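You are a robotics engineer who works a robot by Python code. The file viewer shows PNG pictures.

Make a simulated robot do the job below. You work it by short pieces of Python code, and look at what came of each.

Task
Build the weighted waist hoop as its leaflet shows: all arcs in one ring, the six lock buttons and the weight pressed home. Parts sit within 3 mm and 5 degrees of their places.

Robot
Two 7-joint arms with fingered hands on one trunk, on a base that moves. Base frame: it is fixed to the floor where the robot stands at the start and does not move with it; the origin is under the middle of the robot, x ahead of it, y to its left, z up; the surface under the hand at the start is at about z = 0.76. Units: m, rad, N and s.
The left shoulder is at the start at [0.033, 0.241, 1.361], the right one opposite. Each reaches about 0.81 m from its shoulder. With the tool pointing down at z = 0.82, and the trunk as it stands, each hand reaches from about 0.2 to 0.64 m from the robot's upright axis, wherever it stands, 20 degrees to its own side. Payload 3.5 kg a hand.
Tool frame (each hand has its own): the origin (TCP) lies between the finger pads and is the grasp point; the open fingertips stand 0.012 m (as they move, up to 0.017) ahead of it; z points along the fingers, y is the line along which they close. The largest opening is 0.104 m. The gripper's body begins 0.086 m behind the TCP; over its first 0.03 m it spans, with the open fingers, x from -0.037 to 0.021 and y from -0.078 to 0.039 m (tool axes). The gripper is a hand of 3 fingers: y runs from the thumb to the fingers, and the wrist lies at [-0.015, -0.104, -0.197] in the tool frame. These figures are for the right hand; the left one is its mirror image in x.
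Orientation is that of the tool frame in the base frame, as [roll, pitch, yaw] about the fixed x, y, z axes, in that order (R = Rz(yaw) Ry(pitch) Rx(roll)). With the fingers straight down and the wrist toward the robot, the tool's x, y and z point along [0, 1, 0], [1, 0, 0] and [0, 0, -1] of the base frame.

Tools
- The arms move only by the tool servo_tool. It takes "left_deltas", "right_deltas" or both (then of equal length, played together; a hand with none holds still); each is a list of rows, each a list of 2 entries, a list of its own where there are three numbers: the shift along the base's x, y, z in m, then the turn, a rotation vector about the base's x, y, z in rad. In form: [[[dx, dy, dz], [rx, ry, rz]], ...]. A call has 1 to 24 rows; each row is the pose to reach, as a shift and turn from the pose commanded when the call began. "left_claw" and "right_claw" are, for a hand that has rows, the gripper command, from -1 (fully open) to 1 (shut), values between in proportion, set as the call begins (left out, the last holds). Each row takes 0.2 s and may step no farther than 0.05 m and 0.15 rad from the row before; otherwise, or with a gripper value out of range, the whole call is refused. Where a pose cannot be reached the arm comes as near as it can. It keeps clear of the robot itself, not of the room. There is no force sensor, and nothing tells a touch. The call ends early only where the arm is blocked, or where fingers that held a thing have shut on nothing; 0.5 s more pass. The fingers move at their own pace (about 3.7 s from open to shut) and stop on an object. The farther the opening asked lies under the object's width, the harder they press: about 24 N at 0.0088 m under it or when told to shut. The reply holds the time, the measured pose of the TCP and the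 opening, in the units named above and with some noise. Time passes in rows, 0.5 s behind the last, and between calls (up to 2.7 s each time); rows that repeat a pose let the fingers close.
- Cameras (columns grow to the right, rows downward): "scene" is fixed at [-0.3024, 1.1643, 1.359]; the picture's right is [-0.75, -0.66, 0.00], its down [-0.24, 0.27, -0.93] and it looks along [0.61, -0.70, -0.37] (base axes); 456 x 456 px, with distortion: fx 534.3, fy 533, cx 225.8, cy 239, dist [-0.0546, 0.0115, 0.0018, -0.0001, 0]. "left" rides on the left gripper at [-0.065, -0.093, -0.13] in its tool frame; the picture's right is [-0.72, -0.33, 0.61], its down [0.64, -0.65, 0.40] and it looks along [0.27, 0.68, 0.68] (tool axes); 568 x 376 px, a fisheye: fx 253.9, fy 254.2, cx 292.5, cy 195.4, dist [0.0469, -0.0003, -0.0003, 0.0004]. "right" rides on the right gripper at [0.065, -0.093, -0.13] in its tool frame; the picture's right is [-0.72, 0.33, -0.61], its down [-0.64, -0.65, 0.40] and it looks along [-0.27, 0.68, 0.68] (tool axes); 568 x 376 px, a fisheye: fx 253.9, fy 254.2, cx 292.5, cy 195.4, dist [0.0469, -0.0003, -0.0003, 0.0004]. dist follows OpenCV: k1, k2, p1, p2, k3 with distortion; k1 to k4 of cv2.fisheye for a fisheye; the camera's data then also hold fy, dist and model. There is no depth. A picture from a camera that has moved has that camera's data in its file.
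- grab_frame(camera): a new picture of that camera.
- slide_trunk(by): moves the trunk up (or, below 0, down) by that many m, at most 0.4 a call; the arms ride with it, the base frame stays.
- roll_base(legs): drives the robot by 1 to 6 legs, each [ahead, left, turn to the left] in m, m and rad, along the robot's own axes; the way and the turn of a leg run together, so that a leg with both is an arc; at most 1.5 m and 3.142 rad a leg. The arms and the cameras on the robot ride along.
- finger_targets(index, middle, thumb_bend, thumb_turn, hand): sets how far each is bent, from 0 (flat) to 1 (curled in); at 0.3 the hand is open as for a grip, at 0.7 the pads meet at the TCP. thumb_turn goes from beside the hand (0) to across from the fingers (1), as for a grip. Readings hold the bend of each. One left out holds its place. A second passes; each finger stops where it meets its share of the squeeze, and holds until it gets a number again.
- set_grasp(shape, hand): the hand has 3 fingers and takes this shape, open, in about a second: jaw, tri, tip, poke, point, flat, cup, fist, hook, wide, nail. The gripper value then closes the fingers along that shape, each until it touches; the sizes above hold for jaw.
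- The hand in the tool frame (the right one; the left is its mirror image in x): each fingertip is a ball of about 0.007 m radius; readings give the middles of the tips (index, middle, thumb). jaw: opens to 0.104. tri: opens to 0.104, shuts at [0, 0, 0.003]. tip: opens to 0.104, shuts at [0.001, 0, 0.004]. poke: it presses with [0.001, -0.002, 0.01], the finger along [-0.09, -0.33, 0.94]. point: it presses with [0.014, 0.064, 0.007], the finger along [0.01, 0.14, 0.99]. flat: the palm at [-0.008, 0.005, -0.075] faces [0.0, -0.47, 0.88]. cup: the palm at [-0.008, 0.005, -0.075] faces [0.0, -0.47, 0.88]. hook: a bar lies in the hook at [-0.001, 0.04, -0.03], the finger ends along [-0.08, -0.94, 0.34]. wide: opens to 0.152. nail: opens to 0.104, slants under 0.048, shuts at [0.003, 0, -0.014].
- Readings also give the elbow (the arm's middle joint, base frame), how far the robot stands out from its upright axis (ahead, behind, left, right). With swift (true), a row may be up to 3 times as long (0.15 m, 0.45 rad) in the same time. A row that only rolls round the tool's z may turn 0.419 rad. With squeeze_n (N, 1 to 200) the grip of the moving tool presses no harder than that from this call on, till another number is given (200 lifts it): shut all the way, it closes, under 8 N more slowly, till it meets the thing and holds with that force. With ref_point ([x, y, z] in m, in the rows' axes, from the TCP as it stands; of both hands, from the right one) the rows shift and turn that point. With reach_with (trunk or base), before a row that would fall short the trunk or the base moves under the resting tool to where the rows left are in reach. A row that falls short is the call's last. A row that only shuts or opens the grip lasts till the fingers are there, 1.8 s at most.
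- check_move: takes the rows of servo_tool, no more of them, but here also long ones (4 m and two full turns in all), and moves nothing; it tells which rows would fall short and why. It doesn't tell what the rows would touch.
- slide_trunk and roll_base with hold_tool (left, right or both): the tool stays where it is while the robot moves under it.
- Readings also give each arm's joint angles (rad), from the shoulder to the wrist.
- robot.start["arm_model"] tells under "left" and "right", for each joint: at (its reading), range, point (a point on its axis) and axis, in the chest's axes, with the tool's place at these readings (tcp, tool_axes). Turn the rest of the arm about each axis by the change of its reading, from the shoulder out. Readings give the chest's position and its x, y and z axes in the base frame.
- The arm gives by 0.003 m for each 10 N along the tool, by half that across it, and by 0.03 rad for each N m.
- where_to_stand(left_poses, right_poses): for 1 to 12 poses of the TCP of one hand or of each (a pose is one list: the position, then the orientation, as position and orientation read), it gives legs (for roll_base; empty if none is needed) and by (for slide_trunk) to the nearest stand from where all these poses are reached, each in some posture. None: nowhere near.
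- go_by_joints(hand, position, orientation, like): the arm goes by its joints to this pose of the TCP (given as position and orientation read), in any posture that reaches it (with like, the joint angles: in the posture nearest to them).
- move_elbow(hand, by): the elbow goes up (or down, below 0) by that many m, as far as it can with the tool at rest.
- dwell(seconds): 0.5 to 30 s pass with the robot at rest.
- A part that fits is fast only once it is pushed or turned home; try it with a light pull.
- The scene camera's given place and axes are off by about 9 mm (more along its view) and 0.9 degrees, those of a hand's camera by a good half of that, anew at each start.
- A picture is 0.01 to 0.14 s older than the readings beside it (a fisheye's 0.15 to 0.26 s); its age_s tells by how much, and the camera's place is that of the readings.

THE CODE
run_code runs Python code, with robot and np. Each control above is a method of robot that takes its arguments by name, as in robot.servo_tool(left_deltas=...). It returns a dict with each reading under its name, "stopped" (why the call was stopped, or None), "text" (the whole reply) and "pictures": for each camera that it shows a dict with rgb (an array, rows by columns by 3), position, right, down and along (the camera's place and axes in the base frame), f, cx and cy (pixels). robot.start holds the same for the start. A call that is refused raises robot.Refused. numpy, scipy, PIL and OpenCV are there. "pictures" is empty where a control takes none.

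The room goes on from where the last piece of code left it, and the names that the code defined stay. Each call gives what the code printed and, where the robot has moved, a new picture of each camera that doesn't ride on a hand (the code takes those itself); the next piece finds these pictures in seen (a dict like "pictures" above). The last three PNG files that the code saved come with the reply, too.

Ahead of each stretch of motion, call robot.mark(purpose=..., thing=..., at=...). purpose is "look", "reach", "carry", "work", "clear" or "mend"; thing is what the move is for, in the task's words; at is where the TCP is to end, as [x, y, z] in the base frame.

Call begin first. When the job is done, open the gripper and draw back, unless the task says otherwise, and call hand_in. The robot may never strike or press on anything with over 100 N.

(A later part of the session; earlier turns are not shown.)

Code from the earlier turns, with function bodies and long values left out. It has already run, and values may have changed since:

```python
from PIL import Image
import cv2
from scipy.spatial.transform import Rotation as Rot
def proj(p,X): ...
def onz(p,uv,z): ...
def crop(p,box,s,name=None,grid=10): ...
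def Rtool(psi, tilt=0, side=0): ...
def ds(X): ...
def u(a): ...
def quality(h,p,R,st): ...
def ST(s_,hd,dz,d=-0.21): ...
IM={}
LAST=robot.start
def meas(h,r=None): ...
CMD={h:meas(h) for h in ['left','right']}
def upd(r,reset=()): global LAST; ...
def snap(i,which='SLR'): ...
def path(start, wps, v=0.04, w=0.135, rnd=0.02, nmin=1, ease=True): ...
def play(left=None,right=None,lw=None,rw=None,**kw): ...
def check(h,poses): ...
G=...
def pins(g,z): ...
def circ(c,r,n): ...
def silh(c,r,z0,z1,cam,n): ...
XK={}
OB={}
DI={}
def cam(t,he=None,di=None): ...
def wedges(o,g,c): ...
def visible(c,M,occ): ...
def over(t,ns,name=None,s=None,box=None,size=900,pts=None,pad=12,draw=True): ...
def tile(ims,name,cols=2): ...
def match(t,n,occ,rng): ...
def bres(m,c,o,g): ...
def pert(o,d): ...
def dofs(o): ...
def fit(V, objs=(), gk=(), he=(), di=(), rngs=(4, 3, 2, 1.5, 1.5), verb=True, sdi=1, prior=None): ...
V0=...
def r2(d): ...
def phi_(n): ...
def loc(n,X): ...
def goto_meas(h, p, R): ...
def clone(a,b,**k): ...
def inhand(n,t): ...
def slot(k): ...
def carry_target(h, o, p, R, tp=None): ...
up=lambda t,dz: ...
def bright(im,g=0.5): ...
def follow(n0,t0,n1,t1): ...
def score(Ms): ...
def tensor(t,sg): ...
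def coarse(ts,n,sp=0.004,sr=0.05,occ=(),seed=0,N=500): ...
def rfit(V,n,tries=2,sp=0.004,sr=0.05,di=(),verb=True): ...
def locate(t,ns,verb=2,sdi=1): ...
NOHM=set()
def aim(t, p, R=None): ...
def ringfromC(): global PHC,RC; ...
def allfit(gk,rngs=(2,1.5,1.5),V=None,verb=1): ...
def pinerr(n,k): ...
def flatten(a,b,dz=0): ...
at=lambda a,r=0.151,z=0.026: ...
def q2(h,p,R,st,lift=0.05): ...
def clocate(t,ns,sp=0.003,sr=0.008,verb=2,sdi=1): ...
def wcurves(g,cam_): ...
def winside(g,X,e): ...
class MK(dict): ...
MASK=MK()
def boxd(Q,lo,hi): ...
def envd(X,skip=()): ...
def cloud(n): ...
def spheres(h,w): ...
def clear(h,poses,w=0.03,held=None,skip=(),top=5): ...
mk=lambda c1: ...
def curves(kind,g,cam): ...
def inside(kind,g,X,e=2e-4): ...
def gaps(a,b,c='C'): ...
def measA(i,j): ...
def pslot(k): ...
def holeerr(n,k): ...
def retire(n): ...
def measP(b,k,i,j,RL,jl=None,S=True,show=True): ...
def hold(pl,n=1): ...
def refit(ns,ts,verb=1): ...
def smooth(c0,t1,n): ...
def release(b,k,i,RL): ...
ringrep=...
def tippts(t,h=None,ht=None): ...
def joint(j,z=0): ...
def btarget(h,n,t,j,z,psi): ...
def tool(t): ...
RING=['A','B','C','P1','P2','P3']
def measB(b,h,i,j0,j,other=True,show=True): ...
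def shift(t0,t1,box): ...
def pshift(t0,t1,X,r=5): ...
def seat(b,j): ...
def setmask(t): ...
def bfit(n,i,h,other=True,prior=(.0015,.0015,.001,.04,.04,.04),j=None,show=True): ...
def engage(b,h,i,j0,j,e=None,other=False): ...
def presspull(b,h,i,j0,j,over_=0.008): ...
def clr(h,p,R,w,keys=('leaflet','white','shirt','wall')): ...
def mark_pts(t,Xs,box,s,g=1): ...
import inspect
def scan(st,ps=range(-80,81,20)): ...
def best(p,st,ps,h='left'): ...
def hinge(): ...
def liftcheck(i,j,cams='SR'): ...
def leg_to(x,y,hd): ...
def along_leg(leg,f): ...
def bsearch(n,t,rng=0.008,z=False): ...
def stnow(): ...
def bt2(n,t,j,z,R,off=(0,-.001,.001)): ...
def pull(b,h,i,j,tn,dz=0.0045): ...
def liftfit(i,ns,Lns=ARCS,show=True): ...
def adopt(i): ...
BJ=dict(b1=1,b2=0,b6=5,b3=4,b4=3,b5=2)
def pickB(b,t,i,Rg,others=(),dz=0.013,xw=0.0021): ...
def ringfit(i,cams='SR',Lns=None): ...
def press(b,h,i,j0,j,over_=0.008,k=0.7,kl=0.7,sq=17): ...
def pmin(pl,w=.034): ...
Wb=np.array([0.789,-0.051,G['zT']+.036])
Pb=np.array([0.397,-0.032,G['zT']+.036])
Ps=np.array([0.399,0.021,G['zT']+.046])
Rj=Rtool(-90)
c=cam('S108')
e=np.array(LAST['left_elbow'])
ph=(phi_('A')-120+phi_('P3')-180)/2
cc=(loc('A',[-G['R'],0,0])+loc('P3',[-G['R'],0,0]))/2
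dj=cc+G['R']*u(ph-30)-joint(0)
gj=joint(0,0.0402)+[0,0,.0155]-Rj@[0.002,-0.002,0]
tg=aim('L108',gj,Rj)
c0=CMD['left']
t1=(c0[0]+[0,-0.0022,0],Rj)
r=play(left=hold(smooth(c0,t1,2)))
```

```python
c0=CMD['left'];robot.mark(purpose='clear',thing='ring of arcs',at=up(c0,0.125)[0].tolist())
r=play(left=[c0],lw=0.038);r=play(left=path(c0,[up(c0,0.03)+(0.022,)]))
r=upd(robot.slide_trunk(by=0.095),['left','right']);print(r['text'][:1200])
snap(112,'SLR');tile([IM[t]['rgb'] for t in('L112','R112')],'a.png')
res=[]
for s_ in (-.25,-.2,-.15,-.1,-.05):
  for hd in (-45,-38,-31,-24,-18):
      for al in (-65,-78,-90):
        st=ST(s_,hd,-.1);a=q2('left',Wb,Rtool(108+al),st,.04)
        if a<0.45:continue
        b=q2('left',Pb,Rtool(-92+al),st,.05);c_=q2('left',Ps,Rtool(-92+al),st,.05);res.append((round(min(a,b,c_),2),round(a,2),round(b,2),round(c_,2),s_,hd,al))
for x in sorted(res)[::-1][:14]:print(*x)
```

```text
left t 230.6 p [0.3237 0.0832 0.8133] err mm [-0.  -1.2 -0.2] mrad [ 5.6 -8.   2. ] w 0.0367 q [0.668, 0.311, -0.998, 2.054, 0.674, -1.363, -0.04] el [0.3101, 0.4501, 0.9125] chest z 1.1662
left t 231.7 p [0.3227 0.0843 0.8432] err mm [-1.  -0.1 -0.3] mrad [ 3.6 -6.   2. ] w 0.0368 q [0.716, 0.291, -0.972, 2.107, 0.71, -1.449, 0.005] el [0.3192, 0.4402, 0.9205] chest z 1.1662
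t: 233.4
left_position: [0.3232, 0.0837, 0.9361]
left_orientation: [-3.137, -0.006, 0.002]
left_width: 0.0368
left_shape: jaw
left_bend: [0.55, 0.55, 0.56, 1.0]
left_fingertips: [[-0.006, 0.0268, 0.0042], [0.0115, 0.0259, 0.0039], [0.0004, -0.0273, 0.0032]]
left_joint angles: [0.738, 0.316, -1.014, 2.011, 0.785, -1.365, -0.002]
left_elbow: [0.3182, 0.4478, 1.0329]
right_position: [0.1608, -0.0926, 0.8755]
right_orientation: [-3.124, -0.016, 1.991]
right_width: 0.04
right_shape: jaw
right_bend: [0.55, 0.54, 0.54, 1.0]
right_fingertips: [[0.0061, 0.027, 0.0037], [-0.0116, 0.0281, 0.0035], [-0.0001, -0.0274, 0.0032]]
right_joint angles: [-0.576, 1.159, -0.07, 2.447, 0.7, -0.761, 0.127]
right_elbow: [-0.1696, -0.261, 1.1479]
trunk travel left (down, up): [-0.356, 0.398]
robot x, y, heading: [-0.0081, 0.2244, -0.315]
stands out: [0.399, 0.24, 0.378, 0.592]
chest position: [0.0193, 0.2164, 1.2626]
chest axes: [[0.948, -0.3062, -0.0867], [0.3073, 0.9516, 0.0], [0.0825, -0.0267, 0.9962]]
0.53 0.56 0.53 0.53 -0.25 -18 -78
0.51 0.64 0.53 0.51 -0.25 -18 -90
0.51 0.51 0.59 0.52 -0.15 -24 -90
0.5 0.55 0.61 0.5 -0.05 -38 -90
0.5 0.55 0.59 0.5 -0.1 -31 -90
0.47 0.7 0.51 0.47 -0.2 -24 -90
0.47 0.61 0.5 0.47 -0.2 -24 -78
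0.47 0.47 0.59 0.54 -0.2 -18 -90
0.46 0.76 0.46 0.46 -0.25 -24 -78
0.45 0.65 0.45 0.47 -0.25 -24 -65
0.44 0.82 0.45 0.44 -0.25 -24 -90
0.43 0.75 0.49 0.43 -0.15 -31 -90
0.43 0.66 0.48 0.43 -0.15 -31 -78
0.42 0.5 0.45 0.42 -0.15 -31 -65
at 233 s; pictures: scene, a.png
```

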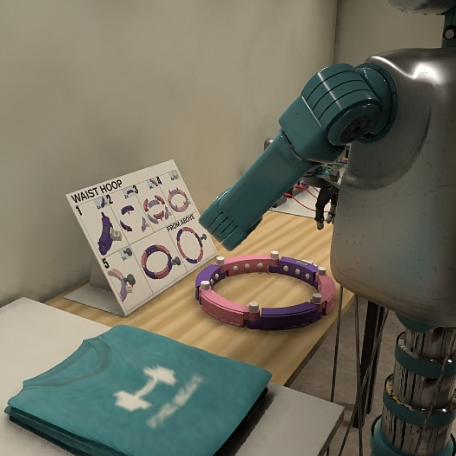

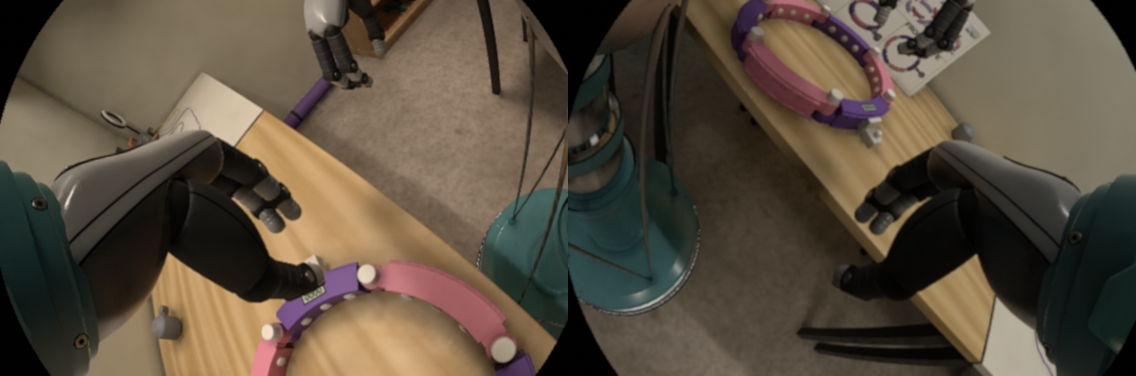

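```python
clocate('L112',RING,verb=0,sdi=2);clocate('R112',RING,verb=0,sdi=2);ringfit(112,'SRL',Lns=['C','P1','P2','b1','b2','b6','W']);ringrep()
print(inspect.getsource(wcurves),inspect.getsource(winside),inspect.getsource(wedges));print({k:round(v,4) for k,v in G.items()})
SV={'R71':'C_71','R108':'C_b','R111':'C','R112':'C','L72':'C_71','L67':'C_67'}
OB['C_71']=dict(OB['C'],p=np.array([0.403,0.0662,G['zT']]),R=Rot.from_euler('z',-95.36,degrees=True).as_matrix())
OB['C_67']=dict(OB['C'],p=np.array([0.4032,0.0666,G['zT']]),R=Rot.from_euler('z',-96.27,degrees=True).as_matrix())
ims=[]
for t,n in SV.items():
    q=proj(cam(t),loc(n,[0.04,0,0.022])).astype(int);im=bright(crop(IM[t],[q[0]-28,q[1]-28,q[0]+28,q[1]+28],10),.8)
    for z in (0.02,0.03):cv2.circle(im,tuple(int(v) for v in (proj(cam(t),loc(n,[0.043,0,z]))-q+28)*10),2,(255,0,0),-1)
    ims.append(im)
tile(ims,'a.png',3)
```

```text
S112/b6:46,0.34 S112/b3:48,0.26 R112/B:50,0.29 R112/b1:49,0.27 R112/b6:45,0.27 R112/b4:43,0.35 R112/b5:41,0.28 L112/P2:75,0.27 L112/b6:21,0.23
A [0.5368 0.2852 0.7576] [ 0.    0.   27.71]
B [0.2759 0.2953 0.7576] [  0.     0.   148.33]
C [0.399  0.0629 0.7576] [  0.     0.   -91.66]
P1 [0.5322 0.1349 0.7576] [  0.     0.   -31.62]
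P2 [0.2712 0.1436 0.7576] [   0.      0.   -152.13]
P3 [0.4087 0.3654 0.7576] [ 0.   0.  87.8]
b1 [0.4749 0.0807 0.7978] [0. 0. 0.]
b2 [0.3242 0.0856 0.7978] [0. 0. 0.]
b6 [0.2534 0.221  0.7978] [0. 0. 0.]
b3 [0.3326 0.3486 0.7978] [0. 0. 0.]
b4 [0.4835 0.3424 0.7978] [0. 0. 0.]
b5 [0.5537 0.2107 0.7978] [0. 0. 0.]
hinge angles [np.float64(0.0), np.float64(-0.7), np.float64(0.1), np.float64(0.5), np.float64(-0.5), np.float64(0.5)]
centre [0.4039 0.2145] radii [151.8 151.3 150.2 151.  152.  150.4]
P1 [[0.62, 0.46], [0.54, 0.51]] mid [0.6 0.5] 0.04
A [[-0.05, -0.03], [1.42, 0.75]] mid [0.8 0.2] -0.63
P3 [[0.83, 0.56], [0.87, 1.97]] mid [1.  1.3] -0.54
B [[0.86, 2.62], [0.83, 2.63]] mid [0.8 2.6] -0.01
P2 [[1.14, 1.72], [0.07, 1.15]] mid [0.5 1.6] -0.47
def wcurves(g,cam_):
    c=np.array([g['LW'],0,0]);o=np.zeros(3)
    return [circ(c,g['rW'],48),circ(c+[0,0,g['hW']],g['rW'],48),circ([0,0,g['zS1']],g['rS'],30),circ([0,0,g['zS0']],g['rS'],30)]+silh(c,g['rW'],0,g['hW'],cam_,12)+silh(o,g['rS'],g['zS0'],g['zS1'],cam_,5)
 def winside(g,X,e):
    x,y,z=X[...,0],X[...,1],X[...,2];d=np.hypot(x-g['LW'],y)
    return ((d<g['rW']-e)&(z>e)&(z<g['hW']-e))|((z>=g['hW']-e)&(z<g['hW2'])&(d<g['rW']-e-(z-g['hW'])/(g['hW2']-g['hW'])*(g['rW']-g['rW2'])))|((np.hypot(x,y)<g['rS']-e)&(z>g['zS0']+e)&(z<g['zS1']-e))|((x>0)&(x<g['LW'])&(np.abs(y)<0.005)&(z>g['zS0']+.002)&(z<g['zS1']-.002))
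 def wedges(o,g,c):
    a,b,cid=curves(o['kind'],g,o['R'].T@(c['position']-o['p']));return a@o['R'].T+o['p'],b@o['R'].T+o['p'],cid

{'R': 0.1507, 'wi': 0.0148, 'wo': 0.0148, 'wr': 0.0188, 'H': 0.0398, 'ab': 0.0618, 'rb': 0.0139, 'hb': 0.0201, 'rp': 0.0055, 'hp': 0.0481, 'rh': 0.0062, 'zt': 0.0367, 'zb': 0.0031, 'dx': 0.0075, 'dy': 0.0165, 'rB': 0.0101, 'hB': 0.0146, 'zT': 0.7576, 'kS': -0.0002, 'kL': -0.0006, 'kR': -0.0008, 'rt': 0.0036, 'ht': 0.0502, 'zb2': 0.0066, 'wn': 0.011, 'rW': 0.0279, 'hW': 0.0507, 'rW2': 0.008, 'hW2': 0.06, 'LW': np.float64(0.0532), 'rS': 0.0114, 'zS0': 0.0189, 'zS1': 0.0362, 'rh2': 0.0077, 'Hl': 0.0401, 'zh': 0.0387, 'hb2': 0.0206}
at 233 s; pictures: a.png
```

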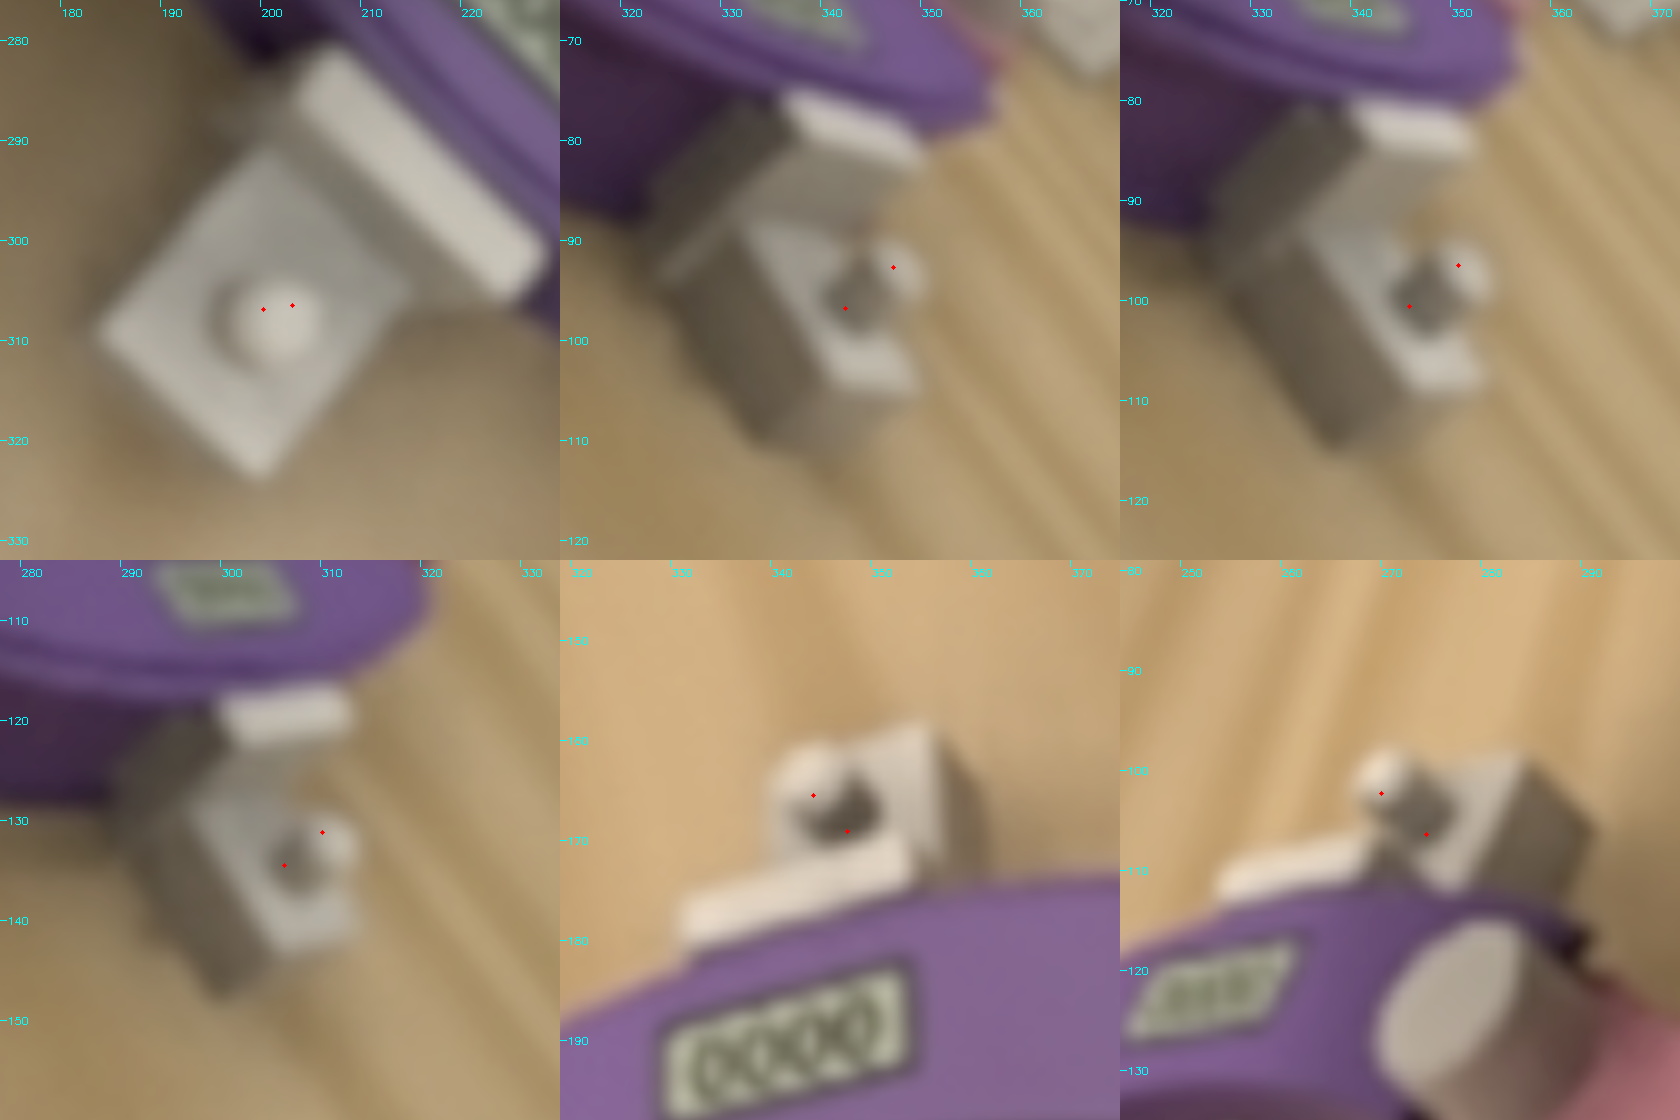

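```python
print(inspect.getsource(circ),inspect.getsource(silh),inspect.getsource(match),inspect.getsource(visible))
G.update(xc0=.019,xc1=.027,yc=.014,zc0=.004,zc1=.038,xp1=.058,yp=.012,zp0=.002,zp1=.02,xs=.045,rs=.0052,hs=.028,rs2=.0035,hs2=.030)
def seg(a,b,n=10): return np.linspace(a,b,n)
def boxc(x0,x1,y,z0,z1,back=True):
    o=[]
    for z in (z0,z1):
        o+=[seg([x0,-y,z],[x1,-y,z]),seg([x0,y,z],[x1,y,z]),seg([x1,-y,z],[x1,y,z])]
    o+=[seg([x1,s*y,z0],[x1,s*y,z1]) for s in(1,-1)]
    if back:o+=[seg([x0,-y,z1],[x0,y,z1])]
    return o
def scurves(g,c):
    p=np.array([g['xs'],0,0])
    return boxc(g['xc0'],g['xc1'],g['yc'],g['zc0'],g['zc1'])+boxc(g['xc1'],g['xp1'],g['yp'],g['zp0'],g['zp1'],False)+[circ(p+[0,0,g['zp1']],g['rs'],20),circ(p+[0,0,g['hs']],g['rs'],20)]+silh(p,g['rs'],g['zp1'],g['hs'],c,5)
def sinside(g,X,e):
    x,y,z=X[...,0],np.abs(X[...,1]),X[...,2]
    return ((x>g['xc0']+e)&(x<g['xc1']-e)&(y<g['yc']-e)&(z>g['zc0']+e)&(z<g['zc1']-e))|((x>g['xc0']+e)&(x<g['xp1']-e)&(y<g['yp']-e)&(z>g['zp0']+e)&(z<g['zp1']-e))|((np.hypot(x-g['xs'],y)<g['rs']-e)&(z>g['zp0']+e)&(z<g['hs']-e))
XK['slider']=(scurves,sinside);V={}
for t,n in SV.items():
    clone(n,'C_'+t);fit({t:['C_'+t]},['C_'+t],rngs=(2,1.5),verb=0,prior=[.0007]*3+[.005]*3);clone('C_'+t,'SL_'+t,kind='slider');V[t]=['C_'+t,'SL_'+t]
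Ms=fit(V,gk=['xc0','xc1','yc','zc1','xp1','yp','zp0','zp1','xs','rs','hs'],rngs=(3,2,1.5,1.5))
tile([bright(over(t,['SL_'+t],size=560,pad=8),.8) for t in SV],'a.png',3)
```

```text
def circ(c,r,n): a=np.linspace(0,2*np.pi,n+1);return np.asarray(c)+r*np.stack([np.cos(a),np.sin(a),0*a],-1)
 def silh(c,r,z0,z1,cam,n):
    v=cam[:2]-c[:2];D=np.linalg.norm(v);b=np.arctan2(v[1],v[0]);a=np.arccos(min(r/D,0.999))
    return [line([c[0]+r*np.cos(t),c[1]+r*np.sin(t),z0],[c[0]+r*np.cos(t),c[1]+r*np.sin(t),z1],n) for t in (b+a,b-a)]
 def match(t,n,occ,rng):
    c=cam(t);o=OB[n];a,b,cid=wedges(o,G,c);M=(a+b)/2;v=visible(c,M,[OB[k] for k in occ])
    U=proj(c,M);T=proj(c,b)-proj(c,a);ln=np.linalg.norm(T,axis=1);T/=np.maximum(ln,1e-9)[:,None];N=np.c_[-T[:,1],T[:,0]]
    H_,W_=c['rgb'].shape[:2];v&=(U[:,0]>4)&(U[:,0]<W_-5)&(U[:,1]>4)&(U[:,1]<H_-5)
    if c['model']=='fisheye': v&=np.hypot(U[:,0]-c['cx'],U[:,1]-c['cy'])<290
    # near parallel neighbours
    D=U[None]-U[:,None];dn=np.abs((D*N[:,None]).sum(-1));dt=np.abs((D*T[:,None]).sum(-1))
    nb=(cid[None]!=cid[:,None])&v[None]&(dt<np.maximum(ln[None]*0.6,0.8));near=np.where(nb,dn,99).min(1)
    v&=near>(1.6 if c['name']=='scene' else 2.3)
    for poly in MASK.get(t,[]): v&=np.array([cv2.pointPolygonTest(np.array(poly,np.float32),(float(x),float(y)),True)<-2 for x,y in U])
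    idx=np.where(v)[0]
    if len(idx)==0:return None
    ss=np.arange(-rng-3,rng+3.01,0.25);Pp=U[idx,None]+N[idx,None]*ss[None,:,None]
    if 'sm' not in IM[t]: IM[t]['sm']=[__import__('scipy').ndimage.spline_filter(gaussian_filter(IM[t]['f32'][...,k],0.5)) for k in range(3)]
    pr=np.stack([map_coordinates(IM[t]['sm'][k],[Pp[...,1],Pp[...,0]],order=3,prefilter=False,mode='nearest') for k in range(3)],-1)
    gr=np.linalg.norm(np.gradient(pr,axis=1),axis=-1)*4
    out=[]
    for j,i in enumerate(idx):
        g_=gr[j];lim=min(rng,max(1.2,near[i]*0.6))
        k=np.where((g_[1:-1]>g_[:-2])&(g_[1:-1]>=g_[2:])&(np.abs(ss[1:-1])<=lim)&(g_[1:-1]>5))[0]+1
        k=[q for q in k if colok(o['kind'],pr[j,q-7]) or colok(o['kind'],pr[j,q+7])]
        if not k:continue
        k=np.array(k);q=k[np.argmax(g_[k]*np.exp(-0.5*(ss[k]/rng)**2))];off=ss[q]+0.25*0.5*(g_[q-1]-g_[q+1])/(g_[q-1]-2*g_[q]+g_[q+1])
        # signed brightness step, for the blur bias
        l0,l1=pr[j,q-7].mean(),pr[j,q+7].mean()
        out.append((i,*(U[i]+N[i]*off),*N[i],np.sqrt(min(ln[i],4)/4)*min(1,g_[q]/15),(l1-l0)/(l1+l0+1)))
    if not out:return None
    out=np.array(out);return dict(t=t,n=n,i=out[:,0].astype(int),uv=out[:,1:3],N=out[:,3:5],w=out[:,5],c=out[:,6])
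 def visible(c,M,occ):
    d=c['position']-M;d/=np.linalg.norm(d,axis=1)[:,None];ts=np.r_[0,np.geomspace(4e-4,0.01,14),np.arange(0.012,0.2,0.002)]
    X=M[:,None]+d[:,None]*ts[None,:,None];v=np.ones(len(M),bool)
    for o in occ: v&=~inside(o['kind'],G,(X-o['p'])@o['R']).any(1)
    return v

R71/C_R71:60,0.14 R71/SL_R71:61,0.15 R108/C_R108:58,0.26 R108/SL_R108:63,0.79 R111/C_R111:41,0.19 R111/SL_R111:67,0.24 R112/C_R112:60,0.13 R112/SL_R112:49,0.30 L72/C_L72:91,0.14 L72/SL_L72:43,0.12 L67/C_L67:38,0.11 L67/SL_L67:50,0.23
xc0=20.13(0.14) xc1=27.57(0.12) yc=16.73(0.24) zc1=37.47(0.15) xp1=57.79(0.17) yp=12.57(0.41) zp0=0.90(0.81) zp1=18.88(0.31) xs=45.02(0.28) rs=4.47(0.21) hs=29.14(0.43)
at 233 s; pictures: a.png
```

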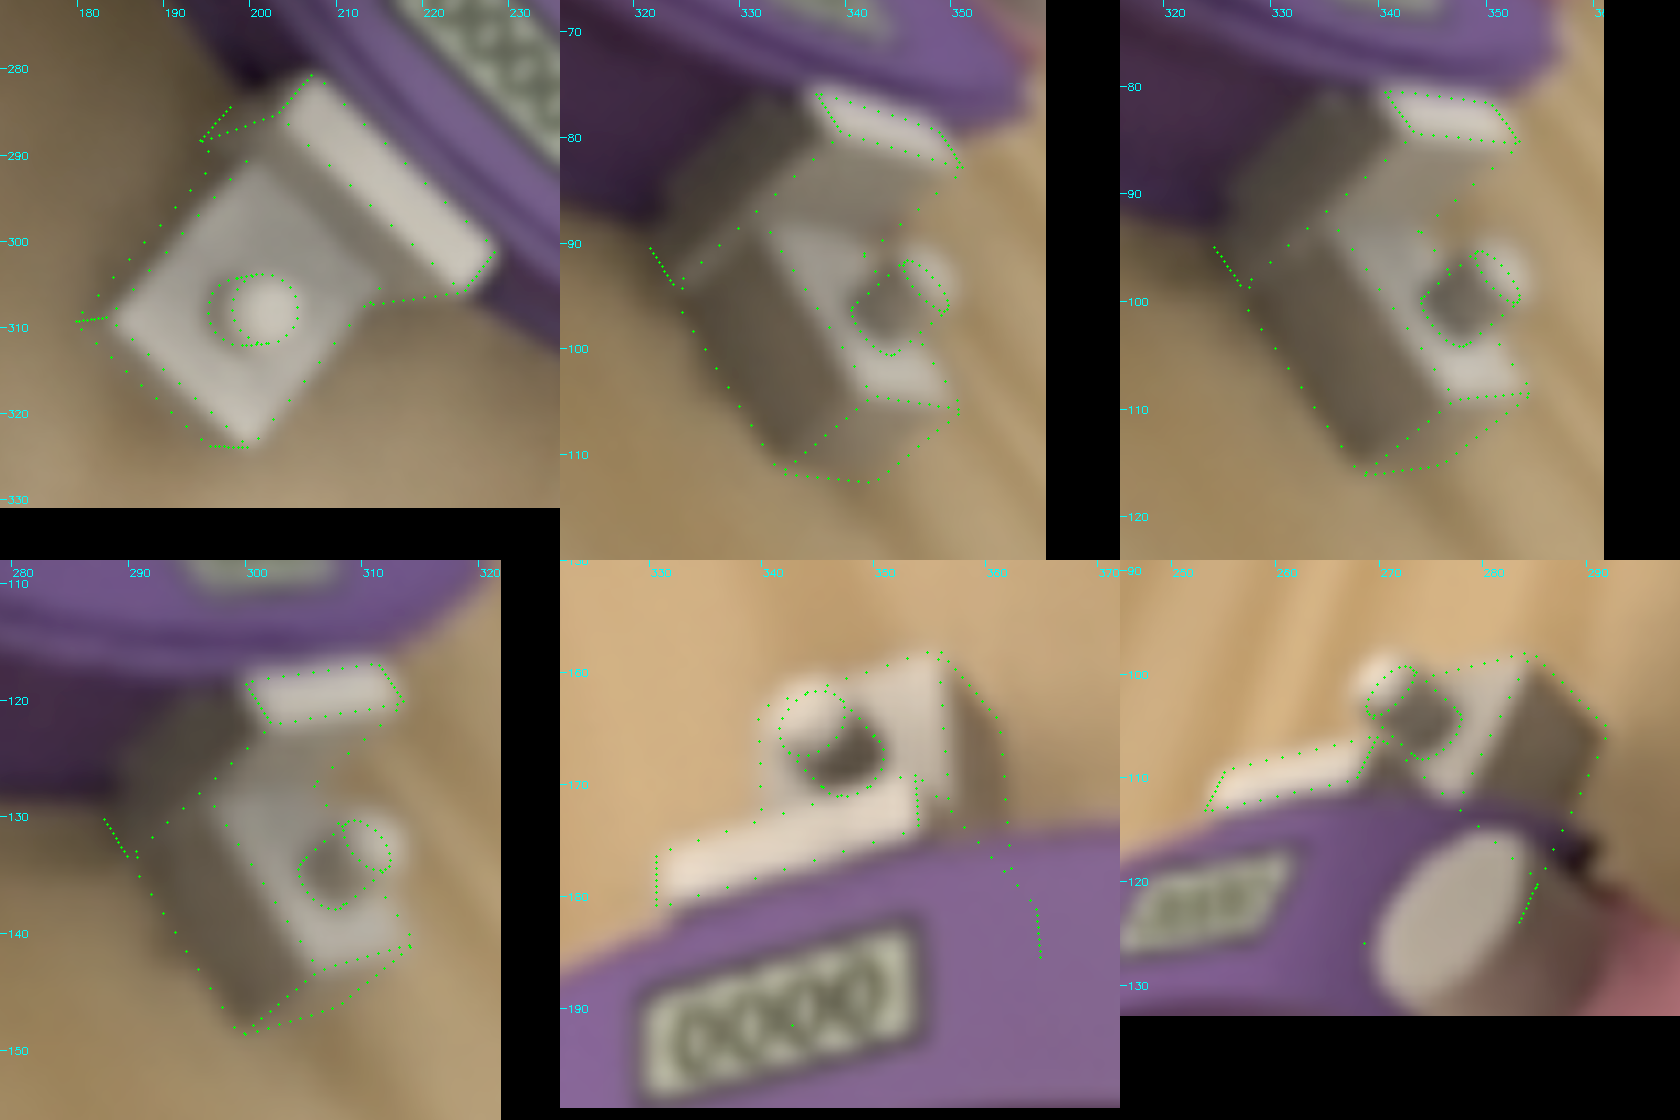

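```python
clone('C','SL',kind='slider')
print('shelf',ds(onz(cam('L112'),[378,42],0)),'roll',ds(onz(cam('L112'),[330,80],0)))
def emu(st,poses):
    x,y,hd,_=stnow();D=Rot.from_euler('z',hd-st[2],degrees=True).as_matrix()
    return [(D@(p-[st[0],st[1],0])+[x,y,0],D@R) for p,R in poses]
def fwd(st,pose):
    x,y,hd,_=stnow();D=Rot.from_euler('z',st[2]-hd,degrees=True).as_matrix();return (D@(pose[0]-[x,y,0])+[st[0],st[1],0],D@pose[1])
Wb=loc('W',[G['LW'],0,.036]);Pb=loc('C',[G['xs']+G['LW'],0,.036]);Ps=loc('C',[G['xs'],0,.046])
for s_,hd,al in [(-.1,-31,-90),(-.15,-25,-90),(-.15,-27,-80),(-.2,-22,-80)]:
    st=ST(s_,hd,-.1);c0=fwd(st,CMD['left']);Ra,Rb,Rm=Rtool(108+al),Rtool(-92+al),Rtool(8+al)
    pl=path(c0,[(Wb+[0,0,.06],Ra),(Wb,Ra),(Wb+[0,0,.03],Ra),((Wb+Pb)/2+[0,-.03,.04],Rm),(Pb+[0,0,.04],Rb),(Pb,Rb),(Pb+[0,0,.06],Rb),(Ps+[0,0,.04],Rb),(Ps,Rb)],v=.08,w=.3)
    print(s_,hd,al,len(pl),[round(float(quality('left',p,R,st)[0]),2) for p,R in pl[::2]]);check('left',emu(st,pl));print(quality('left',Pb,Rb,st)[1])
```

```text
shelf [-1.033 -1.367  0.   ] roll [-0.572 -1.509  0.   ]
-0.1 -31 -90 24 [0.47, 0.45, 0.64, 0.93, 0.74, 1.1, 0.92, 0.87, 0.84, 0.75, 0.66, 0.59]
every row is in reach
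left fingertips at the last pose, as now bent (base frame): [[0.274, 0.408, 0.802], [0.277, 0.391, 0.801], [0.327, 0.412, 0.802]]
[ 0.9377  0.8895 -1.559   1.7726  1.6583 -1.2661 -1.8756]
-0.15 -25 -90 24 [0.48, 0.48, 0.69, 0.97, 0.78, 1.09, 0.94, 0.9, 0.86, 0.75, 0.64, 0.6]
every row is in reach
left fingertips at the last pose, as now bent (base frame): [[0.276, 0.425, 0.802], [0.277, 0.408, 0.801], [0.329, 0.423, 0.802]]
[ 1.1362  0.8833 -1.8344  1.7895  1.7368 -1.1809 -1.9632]
-0.15 -27 -80 25 [0.47, 0.43, 0.58, 0.86, 0.73, 1.0, 0.9, 0.8, 0.78, 0.73, 0.62, 0.54, 0.61]
every row is in reach
left fingertips at the last pose, as now bent (base frame): [[0.268, 0.43, 0.802], [0.273, 0.413, 0.801], [0.321, 0.439, 0.802]]
[ 0.8776  0.995  -1.5264  1.8342  1.6582 -1.2016 -1.8463]
-0.2 -22 -80 25 [0.47, 0.45, 0.61, 0.89, 0.73, 1.08, 0.91, 0.83, 0.81, 0.75, 0.62, 0.55, 0.63]
every row is in reach
left fingertips at the last pose, as now bent (base frame): [[0.272, 0.453, 0.802], [0.275, 0.436, 0.801], [0.325, 0.458, 0.802]]
[ 0.8597  1.0252 -1.512   1.8401  1.6415 -1.2547 -1.9361]
at 233 s; pictures: scene
```

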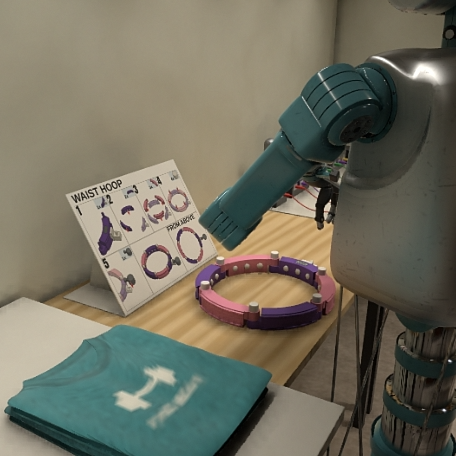

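```python
st2=ST(-.13,-28,-.1,d=-0.212);leg=leg_to(*st2[:3]);print(leg,[ds([*along_leg(leg,f)[:2],0])[0] for f in(.25,.5,.75)])
robot.mark(purpose='reach',thing='weight',at=Wb.tolist())
r=upd(robot.roll_base(legs=[leg]),['left','right']);print(r['text'][:1300])
snap(113,'SLR');tile([IM[t]['rgb'] for t in('L113','R113')],'a.png')
```

```text
[0.19795065550110377, -0.29083118672804226, -0.17369219055841228] [np.float64(-0.204), np.float64(-0.203), np.float64(-0.205)]
t: 236.0
left_position: [0.3638, -0.3152, 0.9381]
left_orientation: [-3.136, -0.008, -0.167]
left_width: 0.0368
left_shape: jaw
left_bend: [0.55, 0.55, 0.56, 1.0]
left_fingertips: [[-0.006, 0.0268, 0.0042], [0.0115, 0.0259, 0.0039], [0.0004, -0.0273, 0.0032]]
left_joint angles: [0.738, 0.316, -1.014, 2.012, 0.785, -1.365, 0.0]
left_elbow: [0.4193, 0.0469, 1.0362]
right_position: [0.1732, -0.4586, 0.8766]
right_orientation: [-3.126, -0.016, 1.82]
right_width: 0.04
right_shape: jaw
right_bend: [0.55, 0.54, 0.54, 1.0]
right_fingertips: [[0.0061, 0.027, 0.0037], [-0.0116, 0.0281, 0.0035], [-0.0001, -0.0274, 0.0032]]
right_joint angles: [-0.578, 1.159, -0.068, 2.449, 0.7, -0.761, 0.127]
right_elbow: [-0.1806, -0.5746, 1.149]
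trunk travel left (down, up): [-0.357, 0.397]
robot x, y, heading: [0.0592, -0.1142, -0.484]
stands out: [0.399, 0.24, 0.377, 0.593]
chest position: [0.0873, -0.1329, 1.2623]
chest axes: [[0.8824, -0.4625, -0.0866], [0.4643, 0.8857, 0.0005], [0.0765, -0.0406, 0.9962]]
at 236 s; pictures: scene, a.png
```

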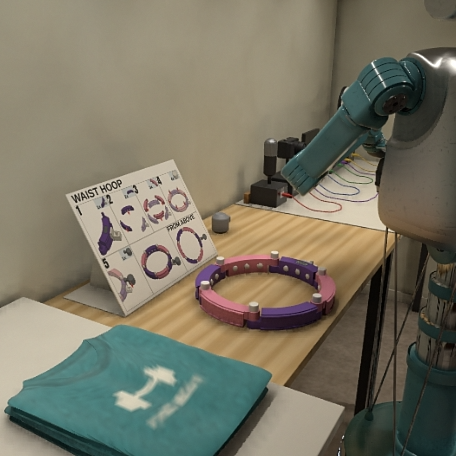

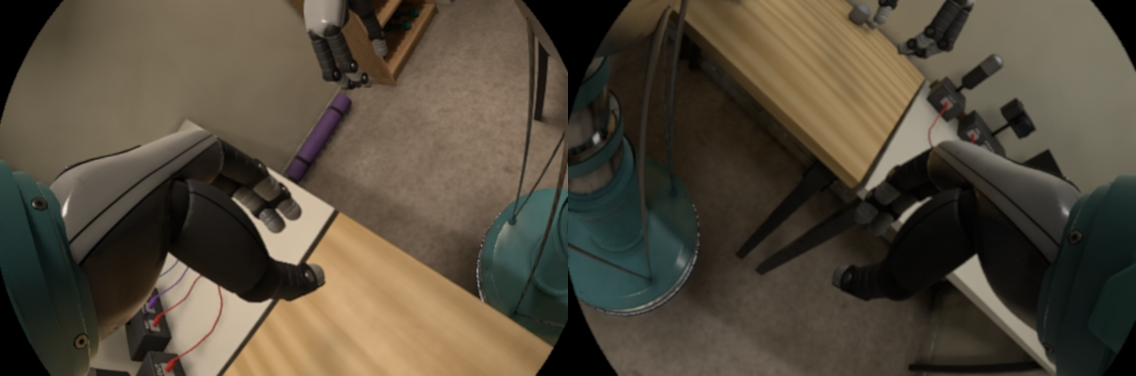

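```python
Ra=Rtool(108-88);gw=Wb-Ra@[0.0022,0,0];c0=CMD['left']
pl=path(c0,[(gw+[-.04,-.02,.08],Ra,0.045),(gw+[0,0,.052],Ra,0.03)])
m=clear('left',pl,w=.076);r=check('left',pl+[(gw,Ra)]);print(len(pl))
if 'every row is in reach' in r['text'] and m>0.012:
    r=play(left=hold(pl),lw=0.076);snap(114,'LSR')
    clocate('L114',['W'],verb=2,sdi=1.5);print(tool('L114')[0]-meas('left')[0],tool('L114')[0]-CMD['left'][0])
    Image.fromarray(IM['L114']['rgb']).resize((1136,752),Image.LANCZOS).save('a.png');tile([bright(over('L114',['W'],size=800,draw=d),.6) for d in(1,0)],'b.png')
```

```text
clearance [('W', (0.03, 18, 2)), ('wall', (0.045, 18, 3)), ('leaflet', (0.145, 18, 8)), ('C', (0.232, 8, 2)), ('b1', (0.236, 10, 2))]
every row is in reach
left fingertips at the last pose, as now bent (base frame): [[0.816, -0.049, 0.789], [0.81, -0.033, 0.789], [0.764, -0.061, 0.79]]
19
left t 240.2 p [ 0.7898 -0.0529  0.8459] err mm [-0.  -0.1  0.3] mrad [-3.  -0.5  2.1] w 0.0775 q [0.801, 0.401, -0.45, 0.993, 0.035, -1.222, 1.052] el [0.4483, 0.073, 1.0647] chest z 1.2624
L114/W:76,0.36
 L114 [ 0.38 -1.58 -3.81  0.46  4.22  1.39] sd [0.85 0.88 0.52 4.08 3.99 3.29]
[-0.0001 -0.0026  0.0021] [-0.0001 -0.0027  0.0024]
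at 240 s; pictures: scene, a.png, b.png
```

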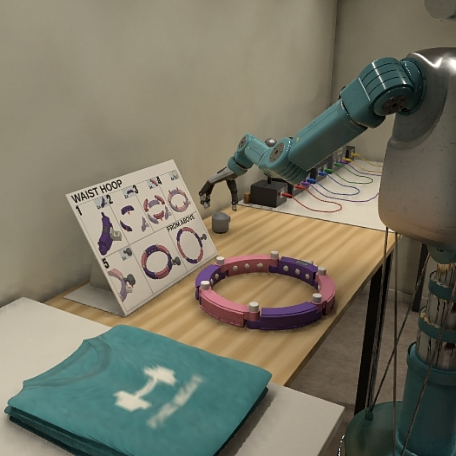

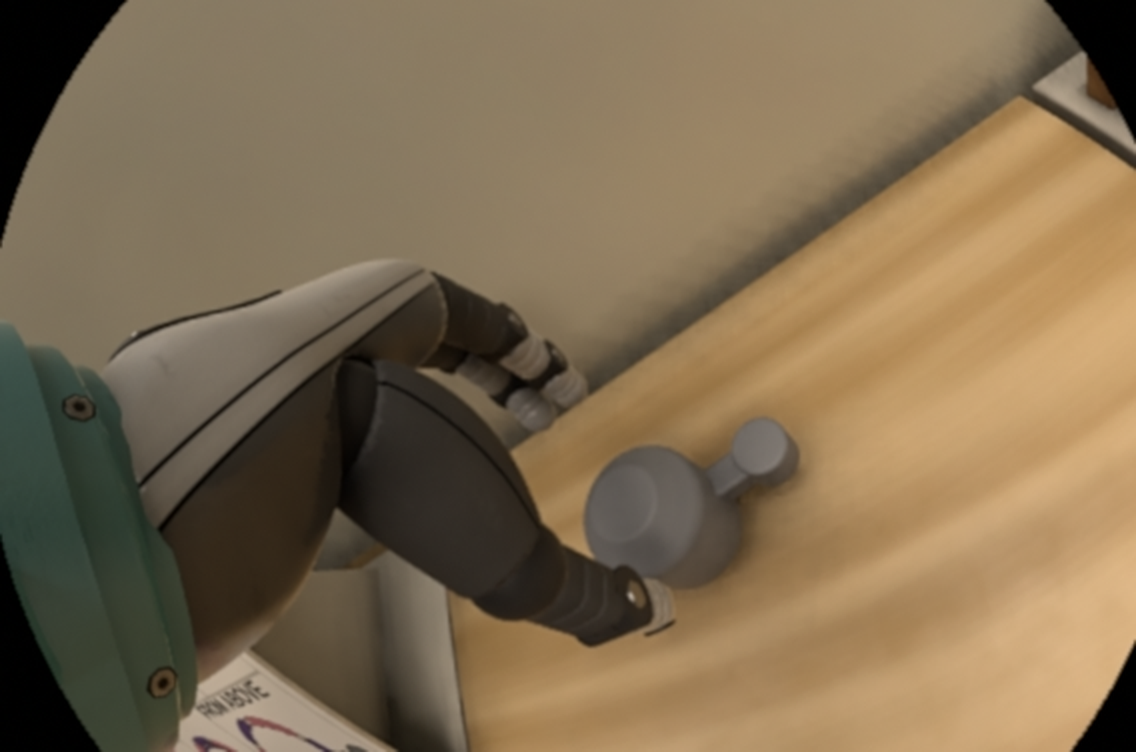

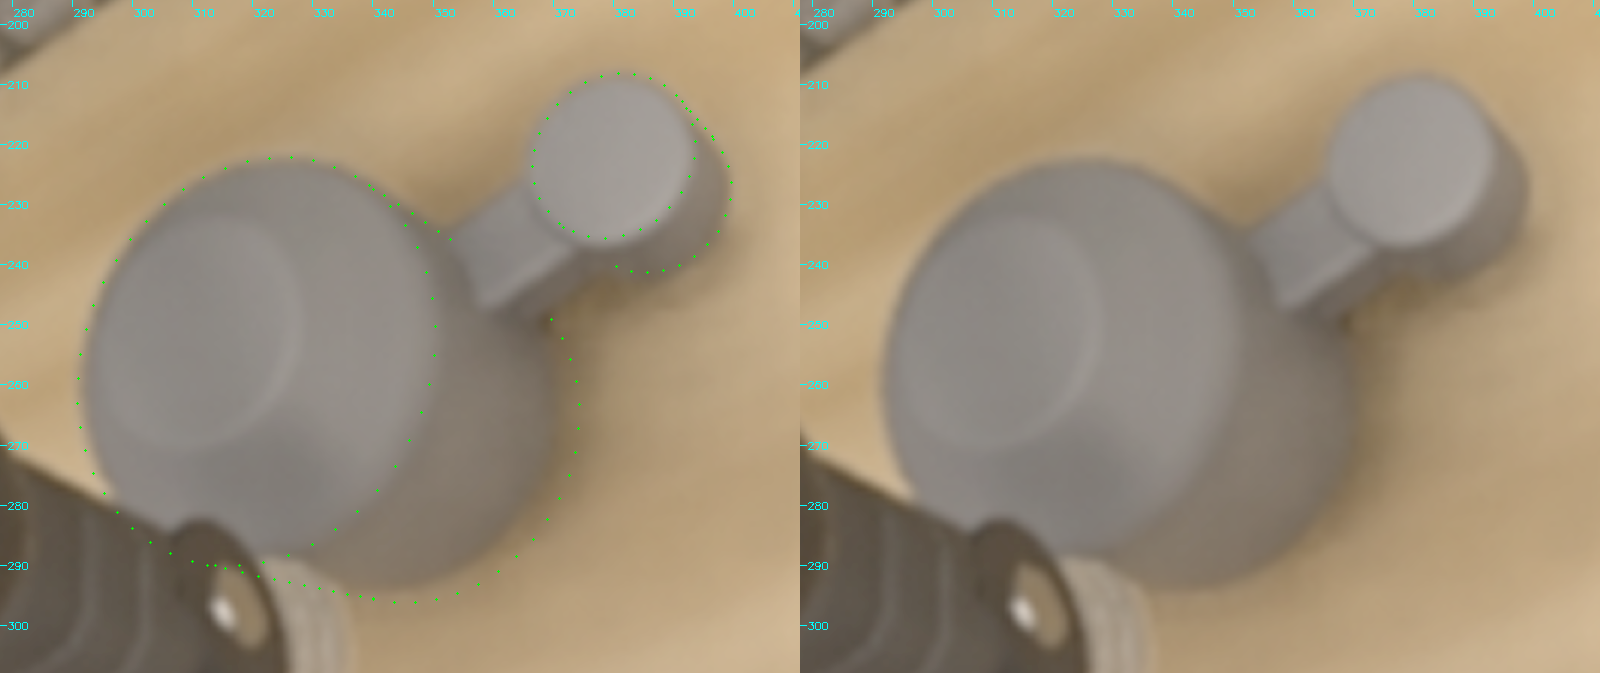

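```python
G.update(zW0=.009,rW2=.0155,yN=.006,zN1=.034,zN0=.021)
def wcurves(g,cam_):
    c=np.array([g['LW'],0,0]);o=np.zeros(3);x0=np.sqrt(g['rS']**2-g['yN']**2)+.001;x1=g['LW']-g['rW']-.0005
    return [circ(c+[0,0,g['zW0']],g['rW'],48),circ(c+[0,0,g['hW']],g['rW'],48),circ(c+[0,0,g['hW2']],g['rW2'],36),circ([0,0,g['zS1']],g['rS'],40),circ([0,0,g['zS0']],g['rS'],40)]+silh(c,g['rW'],g['zW0'],g['hW'],cam_,12)+silh(o,g['rS'],g['zS0'],g['zS1'],cam_,5)+[seg([x0,s*g['yN'],z],[x1,s*g['yN'],z],6) for s in(1,-1) for z in(g['zN0'],g['zN1'])]
def winside(g,X,e):
    x,y,z=X[...,0],X[...,1],X[...,2];d=np.hypot(x-g['LW'],y);r=np.interp(z,[0,g['zW0'],g['hW'],g['hW2']],[g['rW2'],g['rW'],g['rW'],g['rW2']])
    return ((d<r-e*1.3)&(z>e)&(z<g['hW2']-e))|((np.hypot(x,y)<g['rS']-e)&(z>g['zS0']+e)&(z<g['zS1']-e))|((x>0)&(x<g['LW'])&(np.abs(y)<g['yN']-e)&(z>g['zN0']+e)&(z<g['zN1']-e))
XK['weight']=(wcurves,winside)
cand=[]
for t in IM:
    if t[0] in 'LR' and t[-1]!='g' and t in DI:
        c=cam(t);X=loc('W',[.03,0,.03]);q=proj(c,X);d=np.linalg.norm(c['position']-X)
        if 30<q[0]<540 and 25<q[1]<350 and d<0.62 and (X-c['position'])@c['along']>0:
            m=match(t,'W',['W'],2)
            if m and len(m['i'])>50:cand.append((round(d,2),t,len(m['i'])))
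print(sorted(cand))
```

```text
[(np.float64(0.22), 'L114', 133), (np.float64(0.28), 'R22', 58), (np.float64(0.31), 'R21', 62), (np.float64(0.37), 'R51', 63), (np.float64(0.38), 'R50', 63), (np.float64(0.53), 'L3', 52), (np.float64(0.59), 'R1', 127), (np.float64(0.59), 'R3', 128), (np.float64(0.59), 'R4', 130), (np.float64(0.59), 'R5', 128), (np.float64(0.59), 'R7', 130), (np.float64(0.59), 'R8', 129), (np.float64(0.6), 'L1', 124)]
at 240 s; pictures: none, as the robot has not moved
```

```python
NOHM.add('L114');MASK['L114']=[[(270,266),(305,282),(316,281),(333,290),(340,320),(270,320)]]
DI['L114']=np.zeros(6);WT=['L114','R22','R51','R50','R3','L1','L104','L67','R108','S113']
Ms=fit({t:['W'] for t in WT},['W'],gk=['LW','rW','hW','zW0','rW2','hW2','rS','zS0','zS1','yN','zN0','zN1'],di=[t for t in WT if t[0]!='S'],sdi=1.2,rngs=(4,3,2,1.5,1.5),verb=1)
print('\n',DI['L114']*1e3,tool('L114')[0]-CMD['left'][0])
tile([bright(over(t,['W'],size=450),.6) for t in WT],'a.png',4)
```

```text
L114/W:137,0.20 R22/W:55,0.23 R51/W:56,0.62 R50/W:52,0.66 R3/W:137,0.18 L1/W:123,0.13 L104/W:57,0.22 L67/W:109,0.18 R108/W:124,0.21 S113/W:92,0.22
W [ 0.8033 -0.0993  0.7576] [  0.     0.   107.01] sd [0.84 0.78 7.45]
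LW=52.05(0.25) rW=27.47(0.12) hW=50.07(0.46) zW0=5.51(0.57) rW2=15.33(0.16) hW2=61.82(0.47) rS=11.62(0.11) zS0=19.52(0.65) zS1=37.03(0.61) yN=6.25(0.19) zN0=22.34(0.71) zN1=32.71(0.62) 
 [-0.2663 -0.4052 -1.8912 -5.1512  4.4994  2.2445] [-0.0009 -0.0006  0.0007]
at 240 s; pictures: a.png
```

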